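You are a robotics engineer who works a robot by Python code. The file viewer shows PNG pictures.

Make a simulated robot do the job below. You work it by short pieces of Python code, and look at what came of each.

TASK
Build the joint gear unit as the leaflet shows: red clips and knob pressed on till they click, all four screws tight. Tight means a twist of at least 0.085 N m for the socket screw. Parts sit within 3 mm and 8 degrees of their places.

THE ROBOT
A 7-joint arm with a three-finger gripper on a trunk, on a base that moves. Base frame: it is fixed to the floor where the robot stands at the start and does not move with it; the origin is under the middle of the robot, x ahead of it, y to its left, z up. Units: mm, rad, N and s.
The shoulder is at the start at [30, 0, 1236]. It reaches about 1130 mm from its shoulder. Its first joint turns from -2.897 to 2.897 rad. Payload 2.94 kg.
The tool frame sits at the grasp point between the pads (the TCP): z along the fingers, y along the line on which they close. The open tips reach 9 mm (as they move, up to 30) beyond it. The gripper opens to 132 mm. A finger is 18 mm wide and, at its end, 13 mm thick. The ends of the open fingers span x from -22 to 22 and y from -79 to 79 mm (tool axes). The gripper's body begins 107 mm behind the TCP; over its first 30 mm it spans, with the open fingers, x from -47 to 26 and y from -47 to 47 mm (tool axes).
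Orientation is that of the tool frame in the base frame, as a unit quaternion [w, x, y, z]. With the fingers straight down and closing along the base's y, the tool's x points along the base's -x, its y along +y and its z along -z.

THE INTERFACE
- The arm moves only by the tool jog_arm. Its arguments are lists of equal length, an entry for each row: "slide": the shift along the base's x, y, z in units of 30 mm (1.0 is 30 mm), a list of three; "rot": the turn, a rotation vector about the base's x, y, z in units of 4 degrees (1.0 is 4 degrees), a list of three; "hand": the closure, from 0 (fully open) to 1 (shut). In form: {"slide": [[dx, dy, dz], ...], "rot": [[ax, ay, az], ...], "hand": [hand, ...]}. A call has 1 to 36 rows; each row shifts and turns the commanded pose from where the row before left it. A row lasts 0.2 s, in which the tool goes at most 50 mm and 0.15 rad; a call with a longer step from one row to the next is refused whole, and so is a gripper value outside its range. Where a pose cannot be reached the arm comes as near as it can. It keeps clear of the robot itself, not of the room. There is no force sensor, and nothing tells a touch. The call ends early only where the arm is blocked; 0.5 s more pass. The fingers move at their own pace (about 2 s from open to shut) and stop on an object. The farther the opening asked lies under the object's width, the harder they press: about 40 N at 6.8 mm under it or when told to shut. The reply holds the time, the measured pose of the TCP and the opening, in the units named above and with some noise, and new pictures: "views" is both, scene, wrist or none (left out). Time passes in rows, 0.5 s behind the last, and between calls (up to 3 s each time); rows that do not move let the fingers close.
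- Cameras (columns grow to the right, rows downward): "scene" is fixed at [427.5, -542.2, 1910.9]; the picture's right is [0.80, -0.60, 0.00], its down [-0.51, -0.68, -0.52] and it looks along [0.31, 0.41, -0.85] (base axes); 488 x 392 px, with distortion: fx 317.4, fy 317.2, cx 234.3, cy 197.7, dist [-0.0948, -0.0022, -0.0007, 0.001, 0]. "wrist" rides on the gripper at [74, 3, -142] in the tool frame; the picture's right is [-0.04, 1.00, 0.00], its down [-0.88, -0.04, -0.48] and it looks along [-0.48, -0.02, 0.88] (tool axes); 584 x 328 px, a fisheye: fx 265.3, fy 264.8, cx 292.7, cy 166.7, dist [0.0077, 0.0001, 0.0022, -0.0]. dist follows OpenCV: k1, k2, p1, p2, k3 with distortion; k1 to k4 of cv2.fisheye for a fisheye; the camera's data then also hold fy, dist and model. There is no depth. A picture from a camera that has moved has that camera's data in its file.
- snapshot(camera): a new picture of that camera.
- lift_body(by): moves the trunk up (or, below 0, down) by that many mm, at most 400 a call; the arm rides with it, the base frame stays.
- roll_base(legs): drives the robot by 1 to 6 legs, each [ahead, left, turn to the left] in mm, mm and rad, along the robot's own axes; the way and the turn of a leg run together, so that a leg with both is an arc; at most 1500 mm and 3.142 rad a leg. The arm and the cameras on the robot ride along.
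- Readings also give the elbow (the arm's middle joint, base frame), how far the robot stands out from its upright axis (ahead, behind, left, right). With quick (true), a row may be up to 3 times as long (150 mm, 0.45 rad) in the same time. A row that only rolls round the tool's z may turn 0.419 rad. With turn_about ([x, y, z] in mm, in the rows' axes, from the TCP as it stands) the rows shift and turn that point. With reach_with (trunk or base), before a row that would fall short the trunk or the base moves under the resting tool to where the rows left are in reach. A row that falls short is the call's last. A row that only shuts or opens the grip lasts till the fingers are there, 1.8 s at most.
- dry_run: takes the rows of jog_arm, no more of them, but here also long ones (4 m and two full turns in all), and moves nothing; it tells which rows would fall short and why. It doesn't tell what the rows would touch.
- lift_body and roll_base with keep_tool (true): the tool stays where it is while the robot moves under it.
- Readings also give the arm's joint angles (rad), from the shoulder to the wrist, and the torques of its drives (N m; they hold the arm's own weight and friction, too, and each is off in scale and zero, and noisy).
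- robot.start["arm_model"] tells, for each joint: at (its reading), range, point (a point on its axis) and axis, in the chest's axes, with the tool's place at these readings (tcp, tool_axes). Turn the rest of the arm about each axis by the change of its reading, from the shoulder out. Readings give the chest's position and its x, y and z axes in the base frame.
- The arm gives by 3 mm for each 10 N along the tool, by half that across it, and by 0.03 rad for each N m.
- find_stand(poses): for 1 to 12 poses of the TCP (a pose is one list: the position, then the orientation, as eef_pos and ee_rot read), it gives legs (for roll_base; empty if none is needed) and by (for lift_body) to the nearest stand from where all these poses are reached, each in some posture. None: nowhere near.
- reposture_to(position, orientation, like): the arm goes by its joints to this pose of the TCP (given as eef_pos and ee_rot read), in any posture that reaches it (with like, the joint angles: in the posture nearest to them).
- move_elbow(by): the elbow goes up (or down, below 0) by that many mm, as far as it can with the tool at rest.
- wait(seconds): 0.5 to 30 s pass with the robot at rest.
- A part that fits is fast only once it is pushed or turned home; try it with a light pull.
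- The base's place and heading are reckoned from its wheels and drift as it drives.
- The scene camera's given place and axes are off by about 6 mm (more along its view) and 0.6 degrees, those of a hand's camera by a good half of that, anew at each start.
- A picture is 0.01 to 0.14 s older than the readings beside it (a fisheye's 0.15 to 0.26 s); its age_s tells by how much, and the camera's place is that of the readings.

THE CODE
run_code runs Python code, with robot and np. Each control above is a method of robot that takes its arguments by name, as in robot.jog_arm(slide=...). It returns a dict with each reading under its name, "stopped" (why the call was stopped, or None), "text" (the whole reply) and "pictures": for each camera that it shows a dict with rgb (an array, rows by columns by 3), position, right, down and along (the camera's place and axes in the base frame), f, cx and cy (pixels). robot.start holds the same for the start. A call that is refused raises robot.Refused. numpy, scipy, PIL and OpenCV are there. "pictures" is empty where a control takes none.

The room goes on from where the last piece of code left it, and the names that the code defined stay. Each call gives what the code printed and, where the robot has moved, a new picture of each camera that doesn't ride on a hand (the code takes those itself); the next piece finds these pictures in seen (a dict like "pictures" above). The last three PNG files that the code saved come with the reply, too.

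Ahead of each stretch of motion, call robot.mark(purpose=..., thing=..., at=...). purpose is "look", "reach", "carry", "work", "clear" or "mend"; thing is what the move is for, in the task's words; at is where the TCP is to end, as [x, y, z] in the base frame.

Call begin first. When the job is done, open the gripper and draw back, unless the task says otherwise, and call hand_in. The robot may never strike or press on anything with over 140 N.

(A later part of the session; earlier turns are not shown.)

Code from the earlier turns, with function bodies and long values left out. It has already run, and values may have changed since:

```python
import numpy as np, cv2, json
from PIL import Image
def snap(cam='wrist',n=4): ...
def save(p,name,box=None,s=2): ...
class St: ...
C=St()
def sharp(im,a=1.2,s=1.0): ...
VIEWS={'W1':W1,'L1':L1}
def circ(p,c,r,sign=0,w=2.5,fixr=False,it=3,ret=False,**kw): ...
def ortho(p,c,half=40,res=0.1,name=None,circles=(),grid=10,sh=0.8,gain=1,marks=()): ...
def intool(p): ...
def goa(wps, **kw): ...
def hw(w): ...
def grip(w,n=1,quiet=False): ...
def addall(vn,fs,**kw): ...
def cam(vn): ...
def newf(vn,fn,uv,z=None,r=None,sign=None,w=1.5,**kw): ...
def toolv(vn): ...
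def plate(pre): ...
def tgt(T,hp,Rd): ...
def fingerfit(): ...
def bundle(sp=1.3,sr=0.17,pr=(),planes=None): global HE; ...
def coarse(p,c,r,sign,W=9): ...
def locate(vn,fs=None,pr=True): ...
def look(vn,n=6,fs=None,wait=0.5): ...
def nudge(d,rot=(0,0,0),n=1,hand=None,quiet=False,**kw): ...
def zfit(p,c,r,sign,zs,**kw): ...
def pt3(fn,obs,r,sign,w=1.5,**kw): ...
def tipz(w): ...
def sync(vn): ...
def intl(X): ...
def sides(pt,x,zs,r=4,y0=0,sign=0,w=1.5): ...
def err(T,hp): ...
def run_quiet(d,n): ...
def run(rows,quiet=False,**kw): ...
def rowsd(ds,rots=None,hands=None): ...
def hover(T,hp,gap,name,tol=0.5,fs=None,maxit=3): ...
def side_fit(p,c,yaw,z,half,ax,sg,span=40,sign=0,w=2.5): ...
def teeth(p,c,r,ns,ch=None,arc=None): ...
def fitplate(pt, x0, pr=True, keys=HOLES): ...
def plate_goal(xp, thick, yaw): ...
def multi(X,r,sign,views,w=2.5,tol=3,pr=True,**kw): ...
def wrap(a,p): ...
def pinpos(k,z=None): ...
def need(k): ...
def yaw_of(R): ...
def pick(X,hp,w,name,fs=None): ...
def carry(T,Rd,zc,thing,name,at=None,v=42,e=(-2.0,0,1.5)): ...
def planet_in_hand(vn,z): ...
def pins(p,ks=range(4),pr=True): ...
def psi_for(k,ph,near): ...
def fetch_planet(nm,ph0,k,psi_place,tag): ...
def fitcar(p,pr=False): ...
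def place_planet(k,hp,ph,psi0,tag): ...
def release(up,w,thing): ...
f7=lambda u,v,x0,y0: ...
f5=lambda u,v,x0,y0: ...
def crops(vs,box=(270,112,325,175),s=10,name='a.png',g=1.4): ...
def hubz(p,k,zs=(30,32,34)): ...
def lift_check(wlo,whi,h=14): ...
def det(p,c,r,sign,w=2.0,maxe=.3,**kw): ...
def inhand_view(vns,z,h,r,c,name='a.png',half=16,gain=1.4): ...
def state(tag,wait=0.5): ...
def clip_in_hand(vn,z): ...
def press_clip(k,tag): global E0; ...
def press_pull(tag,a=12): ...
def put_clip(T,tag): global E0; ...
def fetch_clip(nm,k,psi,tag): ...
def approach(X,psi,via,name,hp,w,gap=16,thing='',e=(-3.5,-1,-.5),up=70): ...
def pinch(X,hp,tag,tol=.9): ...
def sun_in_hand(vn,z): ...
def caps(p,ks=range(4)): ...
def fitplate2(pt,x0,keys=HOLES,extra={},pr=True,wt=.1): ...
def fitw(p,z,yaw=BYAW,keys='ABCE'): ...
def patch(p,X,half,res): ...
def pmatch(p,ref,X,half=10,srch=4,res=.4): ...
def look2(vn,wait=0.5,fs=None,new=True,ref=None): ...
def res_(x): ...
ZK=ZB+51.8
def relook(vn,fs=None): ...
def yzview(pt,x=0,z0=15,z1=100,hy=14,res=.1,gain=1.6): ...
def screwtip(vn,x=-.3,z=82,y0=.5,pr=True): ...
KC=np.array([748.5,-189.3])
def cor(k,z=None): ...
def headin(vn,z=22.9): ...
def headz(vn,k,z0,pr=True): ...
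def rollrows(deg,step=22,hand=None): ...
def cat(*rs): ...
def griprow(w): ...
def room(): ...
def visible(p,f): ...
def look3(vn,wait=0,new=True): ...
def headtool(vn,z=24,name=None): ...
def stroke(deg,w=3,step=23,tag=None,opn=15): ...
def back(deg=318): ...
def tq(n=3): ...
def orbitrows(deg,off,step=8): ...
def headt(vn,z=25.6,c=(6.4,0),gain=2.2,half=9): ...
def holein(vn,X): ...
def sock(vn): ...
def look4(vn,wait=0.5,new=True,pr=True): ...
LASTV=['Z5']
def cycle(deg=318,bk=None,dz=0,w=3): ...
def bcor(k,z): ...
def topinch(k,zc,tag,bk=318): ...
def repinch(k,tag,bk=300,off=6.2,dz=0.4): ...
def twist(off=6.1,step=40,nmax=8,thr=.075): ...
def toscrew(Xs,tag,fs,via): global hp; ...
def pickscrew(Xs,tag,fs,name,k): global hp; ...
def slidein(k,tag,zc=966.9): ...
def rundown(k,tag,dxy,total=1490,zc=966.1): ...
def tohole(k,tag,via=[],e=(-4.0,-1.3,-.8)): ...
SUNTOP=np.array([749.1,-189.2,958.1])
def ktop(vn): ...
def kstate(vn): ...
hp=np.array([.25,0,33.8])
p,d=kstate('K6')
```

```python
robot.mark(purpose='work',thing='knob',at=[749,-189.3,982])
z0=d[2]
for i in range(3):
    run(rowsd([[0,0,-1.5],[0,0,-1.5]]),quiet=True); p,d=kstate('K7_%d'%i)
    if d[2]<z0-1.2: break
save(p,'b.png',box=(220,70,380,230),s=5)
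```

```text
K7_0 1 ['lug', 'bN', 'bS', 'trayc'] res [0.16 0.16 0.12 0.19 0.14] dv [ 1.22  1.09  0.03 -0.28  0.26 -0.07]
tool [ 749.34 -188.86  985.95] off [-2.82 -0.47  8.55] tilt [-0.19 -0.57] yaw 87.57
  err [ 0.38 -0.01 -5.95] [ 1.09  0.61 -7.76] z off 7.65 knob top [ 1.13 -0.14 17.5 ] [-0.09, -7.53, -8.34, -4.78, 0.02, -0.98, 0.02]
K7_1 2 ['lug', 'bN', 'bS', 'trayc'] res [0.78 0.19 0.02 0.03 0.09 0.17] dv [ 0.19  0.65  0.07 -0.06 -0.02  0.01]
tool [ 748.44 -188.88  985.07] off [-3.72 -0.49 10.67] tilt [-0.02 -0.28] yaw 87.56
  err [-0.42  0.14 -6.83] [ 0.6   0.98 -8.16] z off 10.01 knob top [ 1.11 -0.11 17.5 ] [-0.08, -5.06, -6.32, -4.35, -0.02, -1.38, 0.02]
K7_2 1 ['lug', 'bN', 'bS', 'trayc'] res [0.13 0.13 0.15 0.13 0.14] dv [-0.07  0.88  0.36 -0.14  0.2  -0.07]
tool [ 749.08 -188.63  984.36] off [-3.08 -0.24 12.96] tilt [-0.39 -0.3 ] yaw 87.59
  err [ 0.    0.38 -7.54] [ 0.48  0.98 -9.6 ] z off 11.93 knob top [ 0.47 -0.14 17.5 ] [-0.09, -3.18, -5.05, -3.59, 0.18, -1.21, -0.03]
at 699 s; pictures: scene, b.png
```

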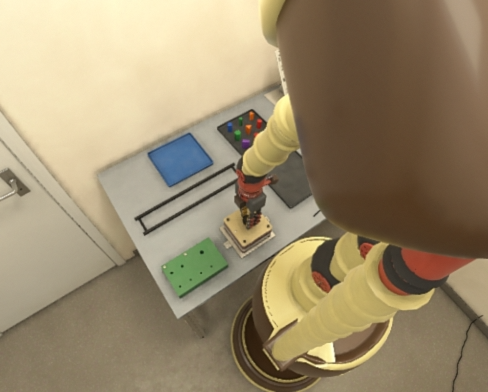

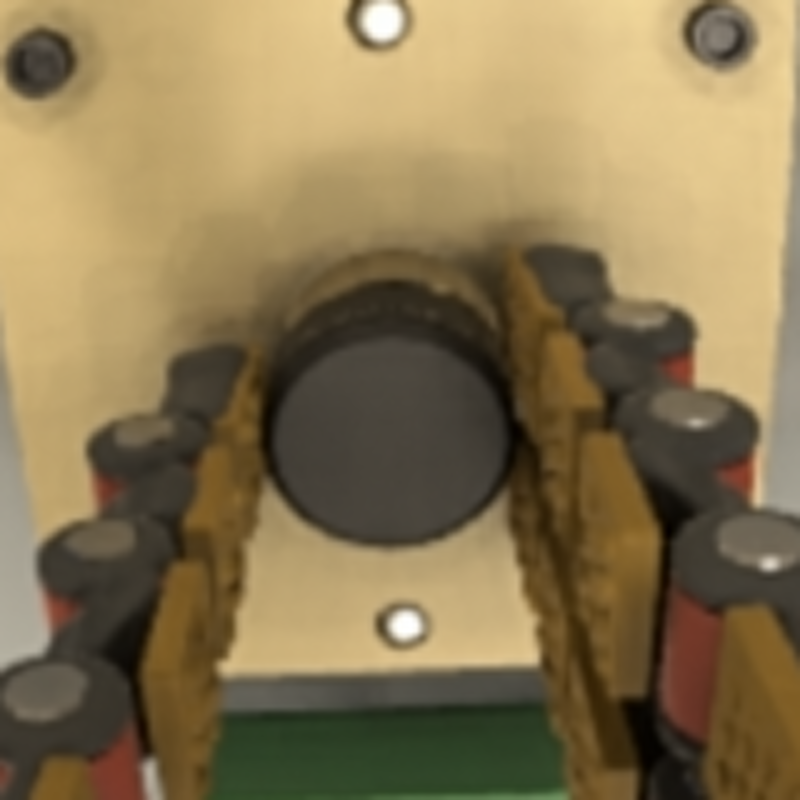

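```python
import os,glob
print(list(VIEWS.keys())); print(sorted(glob.glob('*.png')))
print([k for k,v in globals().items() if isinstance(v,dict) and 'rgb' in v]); print(robot.start.keys(), robot.start['pictures'].keys())
print(robot.start['text'][:1500])
```

```text
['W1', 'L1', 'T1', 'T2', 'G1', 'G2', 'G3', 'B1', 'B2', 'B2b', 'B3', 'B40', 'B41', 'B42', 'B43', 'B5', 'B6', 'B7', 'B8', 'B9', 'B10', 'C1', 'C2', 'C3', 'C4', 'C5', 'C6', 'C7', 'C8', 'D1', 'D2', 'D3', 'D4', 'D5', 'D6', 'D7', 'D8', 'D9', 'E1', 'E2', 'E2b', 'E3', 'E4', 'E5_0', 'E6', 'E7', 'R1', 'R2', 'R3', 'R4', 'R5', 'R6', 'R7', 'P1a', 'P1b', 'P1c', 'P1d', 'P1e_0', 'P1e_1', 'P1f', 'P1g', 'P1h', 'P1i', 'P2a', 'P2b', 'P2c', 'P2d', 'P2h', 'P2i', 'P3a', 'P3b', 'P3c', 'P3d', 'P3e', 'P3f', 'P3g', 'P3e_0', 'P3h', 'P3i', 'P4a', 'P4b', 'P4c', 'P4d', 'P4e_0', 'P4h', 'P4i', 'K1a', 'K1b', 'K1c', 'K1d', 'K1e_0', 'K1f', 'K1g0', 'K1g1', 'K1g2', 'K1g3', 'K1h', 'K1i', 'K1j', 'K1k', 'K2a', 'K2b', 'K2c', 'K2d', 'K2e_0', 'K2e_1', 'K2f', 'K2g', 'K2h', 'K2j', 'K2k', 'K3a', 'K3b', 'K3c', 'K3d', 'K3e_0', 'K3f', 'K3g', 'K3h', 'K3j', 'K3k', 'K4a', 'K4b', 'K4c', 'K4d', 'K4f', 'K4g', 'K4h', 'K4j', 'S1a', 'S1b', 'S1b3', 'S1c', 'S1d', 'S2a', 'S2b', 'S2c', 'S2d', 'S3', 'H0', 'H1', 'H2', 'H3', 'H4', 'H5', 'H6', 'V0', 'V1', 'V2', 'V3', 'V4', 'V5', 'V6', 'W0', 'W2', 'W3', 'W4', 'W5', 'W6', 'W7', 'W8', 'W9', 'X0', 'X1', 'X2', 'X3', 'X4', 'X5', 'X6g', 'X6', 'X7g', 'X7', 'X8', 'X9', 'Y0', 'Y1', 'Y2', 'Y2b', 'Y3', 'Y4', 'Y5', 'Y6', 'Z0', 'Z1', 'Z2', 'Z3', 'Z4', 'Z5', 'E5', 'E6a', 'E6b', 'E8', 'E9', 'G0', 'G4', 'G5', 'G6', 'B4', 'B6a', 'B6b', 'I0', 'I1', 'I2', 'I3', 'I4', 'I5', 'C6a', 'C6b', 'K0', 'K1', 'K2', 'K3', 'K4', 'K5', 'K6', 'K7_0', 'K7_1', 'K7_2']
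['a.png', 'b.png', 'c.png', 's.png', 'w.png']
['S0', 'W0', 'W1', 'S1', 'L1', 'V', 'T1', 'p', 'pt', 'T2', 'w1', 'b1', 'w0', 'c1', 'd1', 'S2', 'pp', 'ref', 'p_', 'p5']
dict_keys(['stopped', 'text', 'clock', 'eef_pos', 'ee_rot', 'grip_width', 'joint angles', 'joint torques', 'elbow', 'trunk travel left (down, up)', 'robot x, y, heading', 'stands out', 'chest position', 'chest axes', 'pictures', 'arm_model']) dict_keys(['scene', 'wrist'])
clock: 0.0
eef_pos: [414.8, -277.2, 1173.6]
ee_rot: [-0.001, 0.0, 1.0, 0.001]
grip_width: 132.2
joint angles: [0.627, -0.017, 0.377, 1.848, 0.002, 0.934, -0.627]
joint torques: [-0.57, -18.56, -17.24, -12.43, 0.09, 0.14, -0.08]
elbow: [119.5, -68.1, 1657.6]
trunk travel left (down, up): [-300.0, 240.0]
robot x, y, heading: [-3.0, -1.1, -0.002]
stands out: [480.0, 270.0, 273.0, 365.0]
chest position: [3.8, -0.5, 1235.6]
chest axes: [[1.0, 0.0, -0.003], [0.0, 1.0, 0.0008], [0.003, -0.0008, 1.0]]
at 699 s; pictures: none, as the robot has not moved
```

```python
Image.fromarray(np.vstack([np.hstack([np.clip(VIEWS[a]['rgb'],0,255).astype(np.uint8),np.clip(VIEWS[b]['rgb'],0,255).astype(np.uint8)]) for a,b in(('L1','T1'),('T2','R1'))])).save('a.png')
print(glob.glob('/tmp/**/*.png',recursive=True)[:20], os.getcwd())
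```

```text
[] /workdir/runs/start0
at 699 s; pictures: a.png
```

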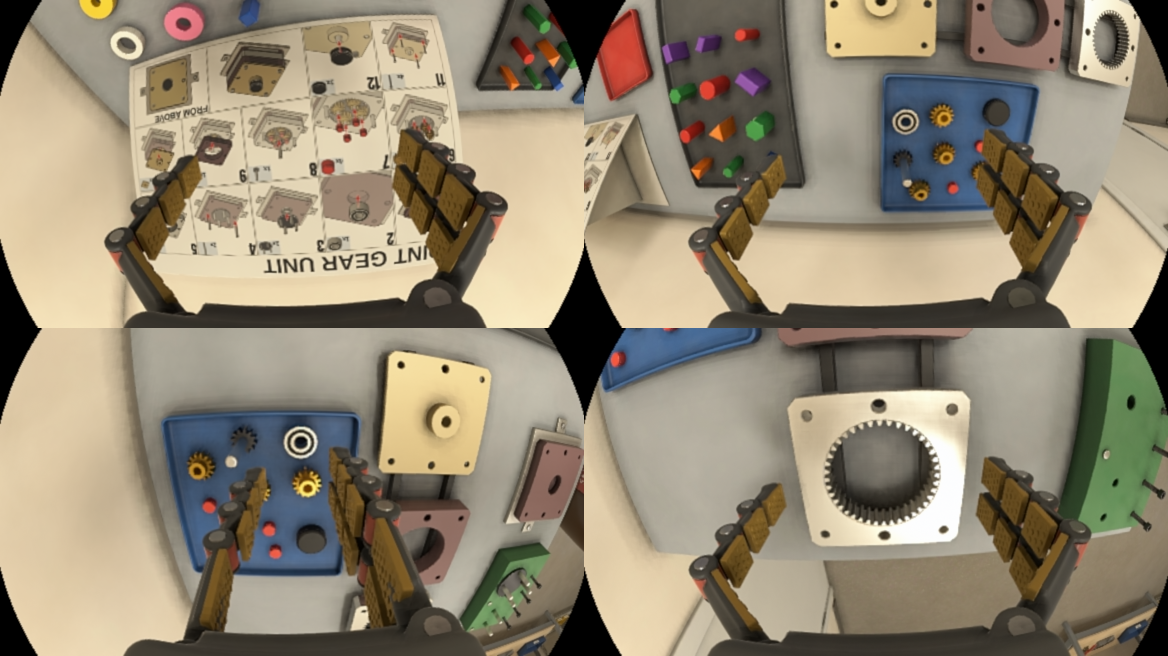

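```python
im=sharp(VIEWS['L1']['rgb'],.9)[15:125,135:385][::-1,::-1]
save(np.ascontiguousarray(im),'a.png',s=6)
```

```text
at 699 s; pictures: a.png
```

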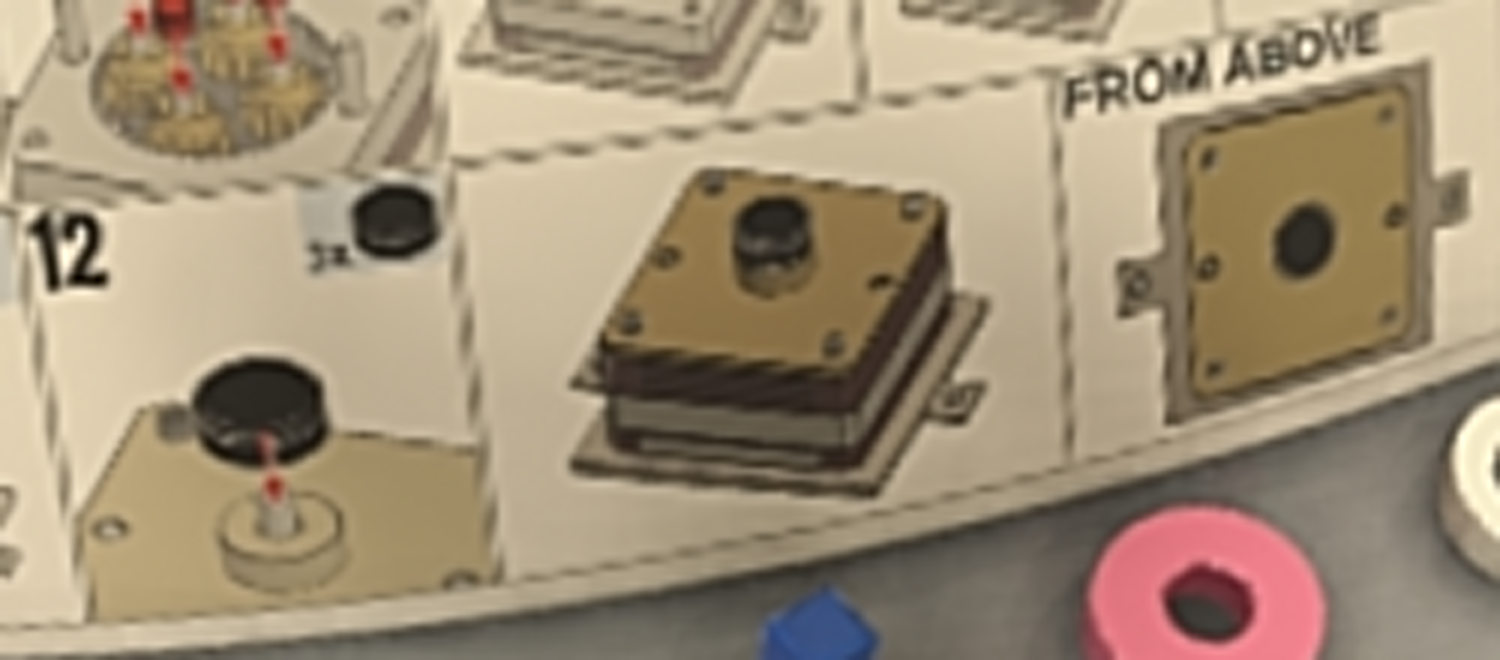

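```python
run(rowsd([[-.3,-1.2,0],[0,-1.0,-.3]]),quiet=True); p,d=kstate('K8'); save(p,'b.png',box=(220,70,380,230),s=5)
```

```text
K8 2 ['lug', 'bN', 'bS', 'trayc'] res [0.68 0.22 0.16 0.09 0.12 0.14] dv [ 0.09  0.16 -0.52 -0.01 -0.02 -0.04]
tool [ 748.52 -189.09  983.92] off [-3.34  1.5  12.82] tilt [-0.11 -0.04] yaw 87.56
  err [-0.39  0.08 -7.98] [ 0.52  0.93 -9.27] z off 12.17 knob top [ 0.46 -0.11 17.5 ] [0.15, -3.07, -4.31, -1.91, -0.13, -0.73, 0.01]
at 700 s; pictures: scene, b.png
```

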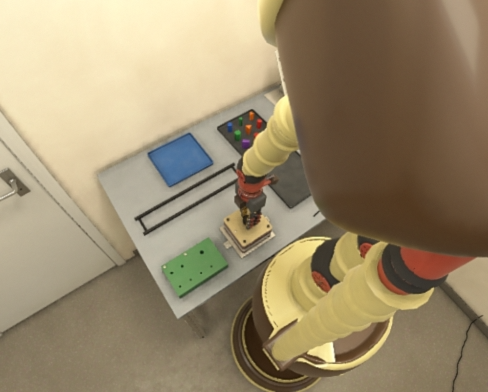

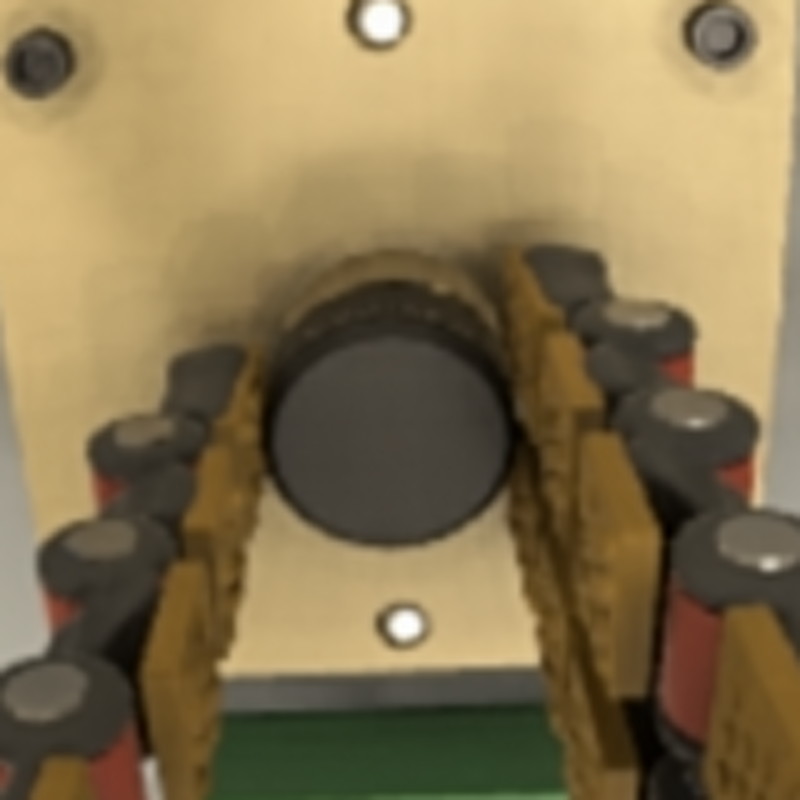

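```python
zseat=toolv('K8')[0][2]; dseat=d[2]
run(rowsd([[.2,1.2,5],[0,.8,6],[0,0,4],[0,0,3.5],[0,0,3.5]]),quiet=True); p,d=kstate('K9'); print('lift',d[2]-dseat)
```

```text
K9 2 ['lug', 'bN', 'bS', 'trayc'] res [0.49 0.09 0.08 0.11 0.25 0.15] dv [ 0.27 -0.05  1.08 -0.13  0.13 -0.1 ]
tool [ 748.48 -189.26  993.77] off [-3.58 -0.67  0.67] tilt [ 0.   -0.24] yaw 87.54
  err [-0.36 -0.22  1.87] [ 0.52  0.6  -0.05] z off -0.29 knob top [ 0.48 -0.13 17.5 ] [-0.53, -12.24, -14.01, -7.83, 0.05, 0.16, -0.03]
lift 9.534583346076317
at 702 s; pictures: scene
```

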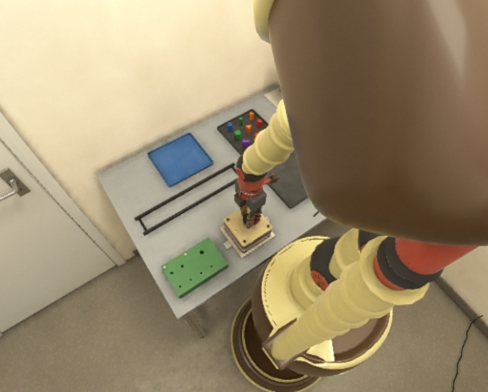

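```python
y0=d[1]; a0=np.mean([C.last['joint torques'],robot.wait(seconds=.5)['joint torques']],0)
run(rowsd([[0,1.75,0],[0,1.75,0]]),quiet=True); p,d=kstate('K10'); a1=np.mean([C.last['joint torques'],robot.wait(seconds=.5)['joint torques']],0)
print('moved',d[1]-y0,'torque change',(a1-a0).round(2)); save(p,'b.png',box=(220,70,380,230),s=5)
```

```text
K10 1 ['lug', 'bN', 'bS', 'trayc'] res [0.17 0.08 0.04 0.32 0.22] dv [ 1.21  0.47 -0.44 -0.14  0.24 -0.04]
tool [ 748.84 -188.28  993.16] off [-3.22 -3.19  0.06] tilt [-0.03 -0.69] yaw 87.56
  err [-0.03  0.51  1.26] [ 0.77  1.18 -0.36] z off -0.75 knob top [ 0.49 -0.14 17.5 ] [-0.64, -14.18, -15.51, -8.96, -0.03, -0.87, -0.03]
moved 0.6551072280292374 torque change [-0.06 -1.42 -1.65 -1.58 -0.03 -1.02 -0.02]
at 704 s; pictures: scene, b.png
```

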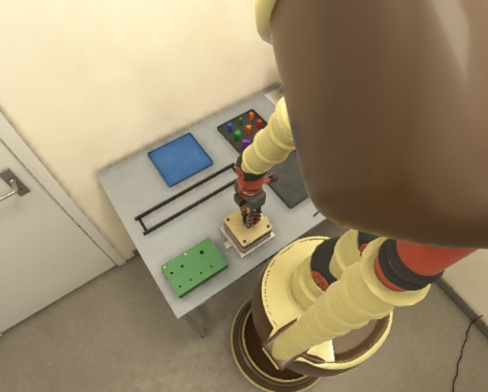

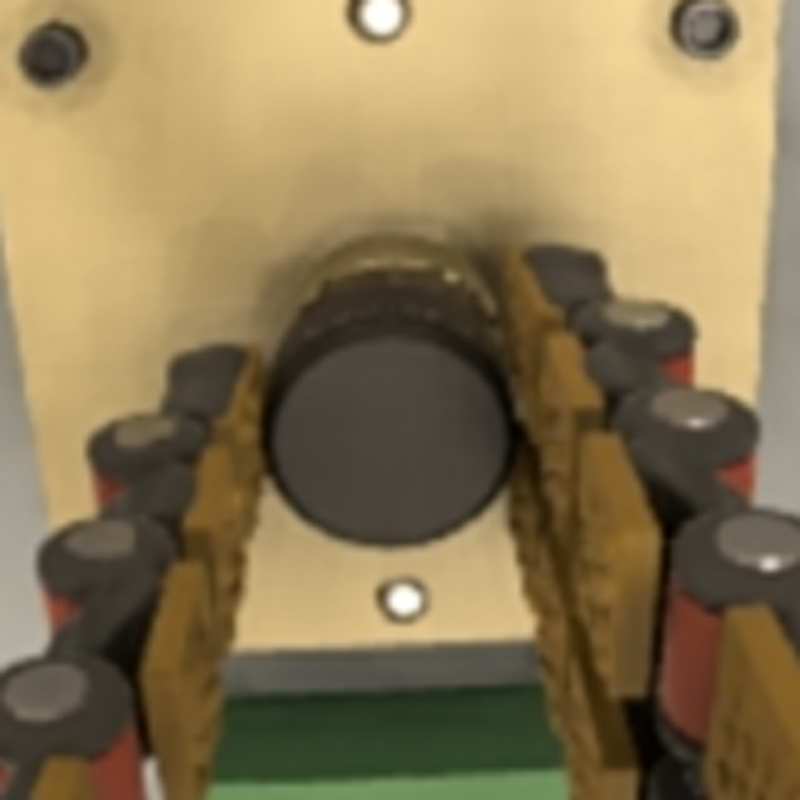

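```python
run(rowsd([[0,-2.4,0],[0,-1.5,-1.5],[0,0,-3.5],[0,0,-3.5],[0,0,-2.4]]),quiet=True); p,d=kstate('K11'); print('above the seat',d[2]-dseat)
```

```text
K11 2 ['lug', 'bN', 'bS', 'trayc'] res [0.62 0.27 0.03 0.04 0.08 0.11] dv [-0.48  0.34 -0.48 -0.02 -0.01  0.01]
tool [ 748.36 -189.92  984.37] off [-3.7  -0.93  2.17] tilt [ 0.01 -0.3 ] yaw 87.55
  err [-0.48 -0.9  -7.53] [ 0.57 -0.15 -9.03] z off 1.42 knob top [ 0.46 -0.12 17.5 ] [0.14, -11.7, -12.66, -6.94, 0.01, -0.09, 0.03]
above the seat 0.34833144451857834
at 706 s; pictures: scene
```

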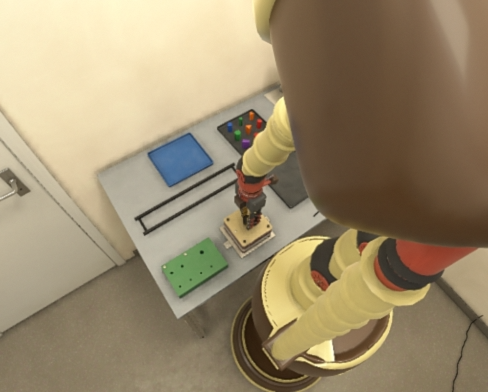

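```python
robot.mark(purpose='clear',thing='knob',at=[748,-190,1085])
run(rowsd([[0,0,1.3],[0,0,0]],hands=[C.h,hw(48)]),quiet=True)
run(rowsd([[0,0,10],[0,0,26],[0,0,34],[0,0,22],[0,0,8]],hands=[hw(60),0,0,0,0]))
robot.wait(seconds=1.0)
p=look2('F1',fs=['dt1','dt2','ghole','stud1','stud2'],wait=0); save(p,'a.png',s=2)
ortho(p,np.r_[KC,ZK+4.6],half=85,res=.17,name='b.png',circles=[(*bcor(k,0)[:2],4.9) for k in 'ABCE'])
s_=snap('scene',6); save(s_,'c.png',box=(90,80,340,320),s=4)
```

```text
t 708.8 pos [748.3, -189.3, 1084.8] err [-3.8 -0.3  1.3] grip 131.8 tq [-0.63, -9.38, -14.0, -10.12, 0.03, 0.29, 0.01]  
F1 3 ['lug', 'bN', 'bS', 'trayc'] res [0.22 0.3  0.21 0.1  0.07 0.17 0.22] dv [-0.02  3.89  1.48 -0.53  0.01 -0.04]
tool [ 748.06 -188.44 1085.04] off [-4.    0.55  1.54] tilt [ 0.19 -0.2 ] yaw 87.56
at 710 s; pictures: scene, a.png, b.png, c.png
```

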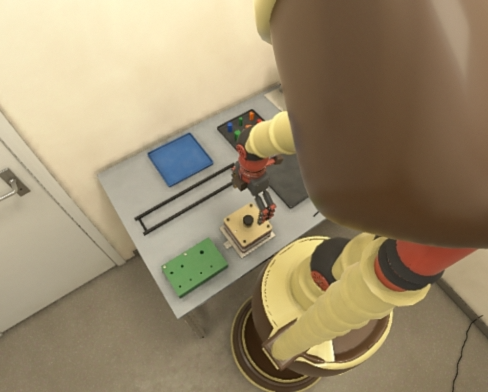

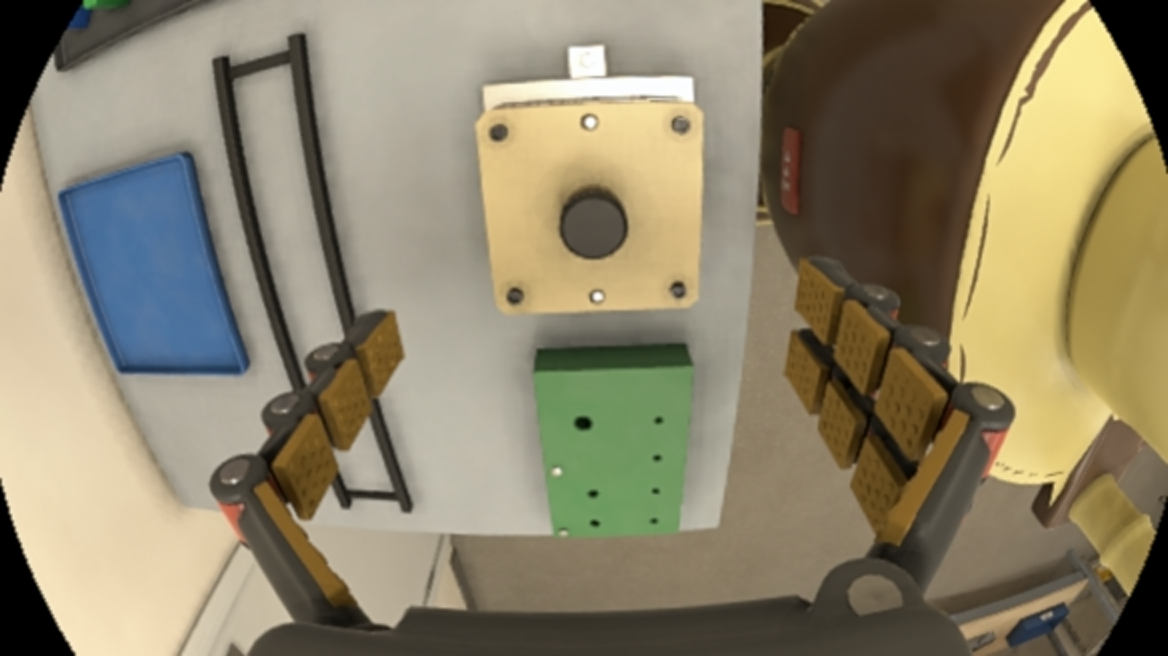

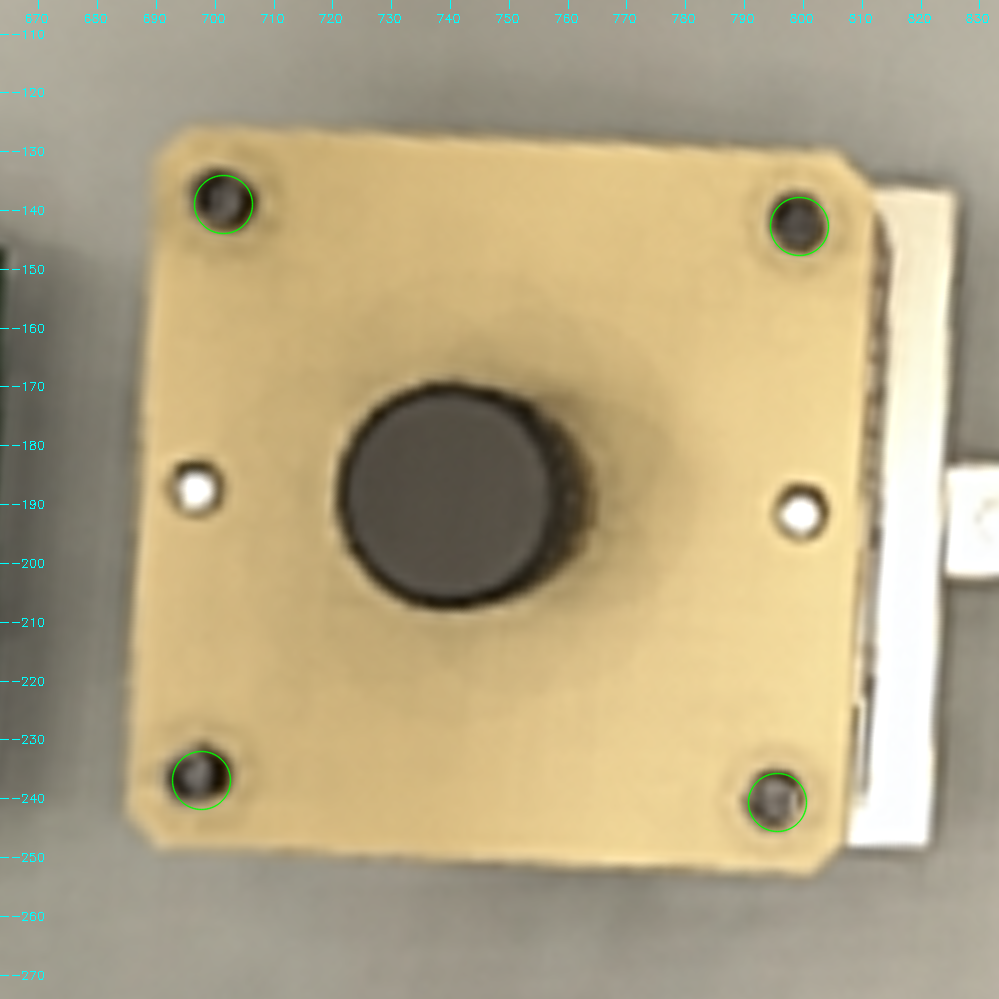

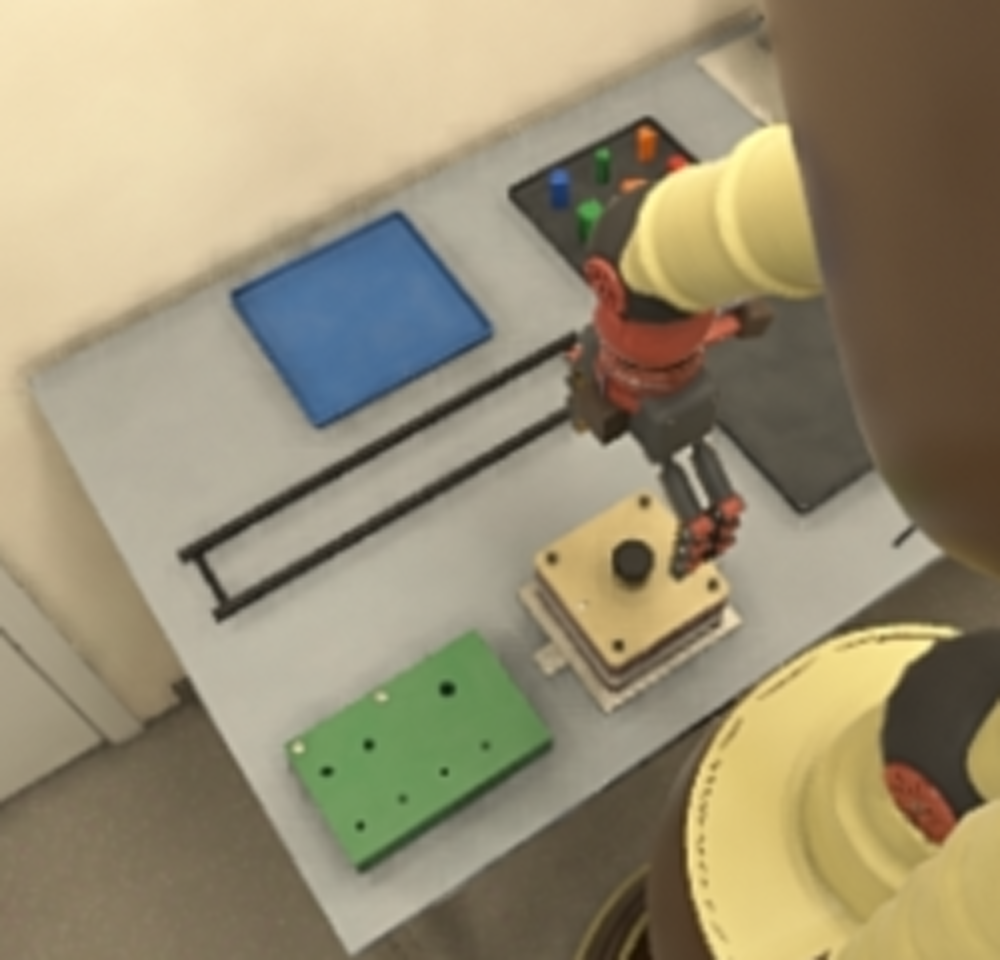

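Request:
hand_in()

```text
Handed in.
```

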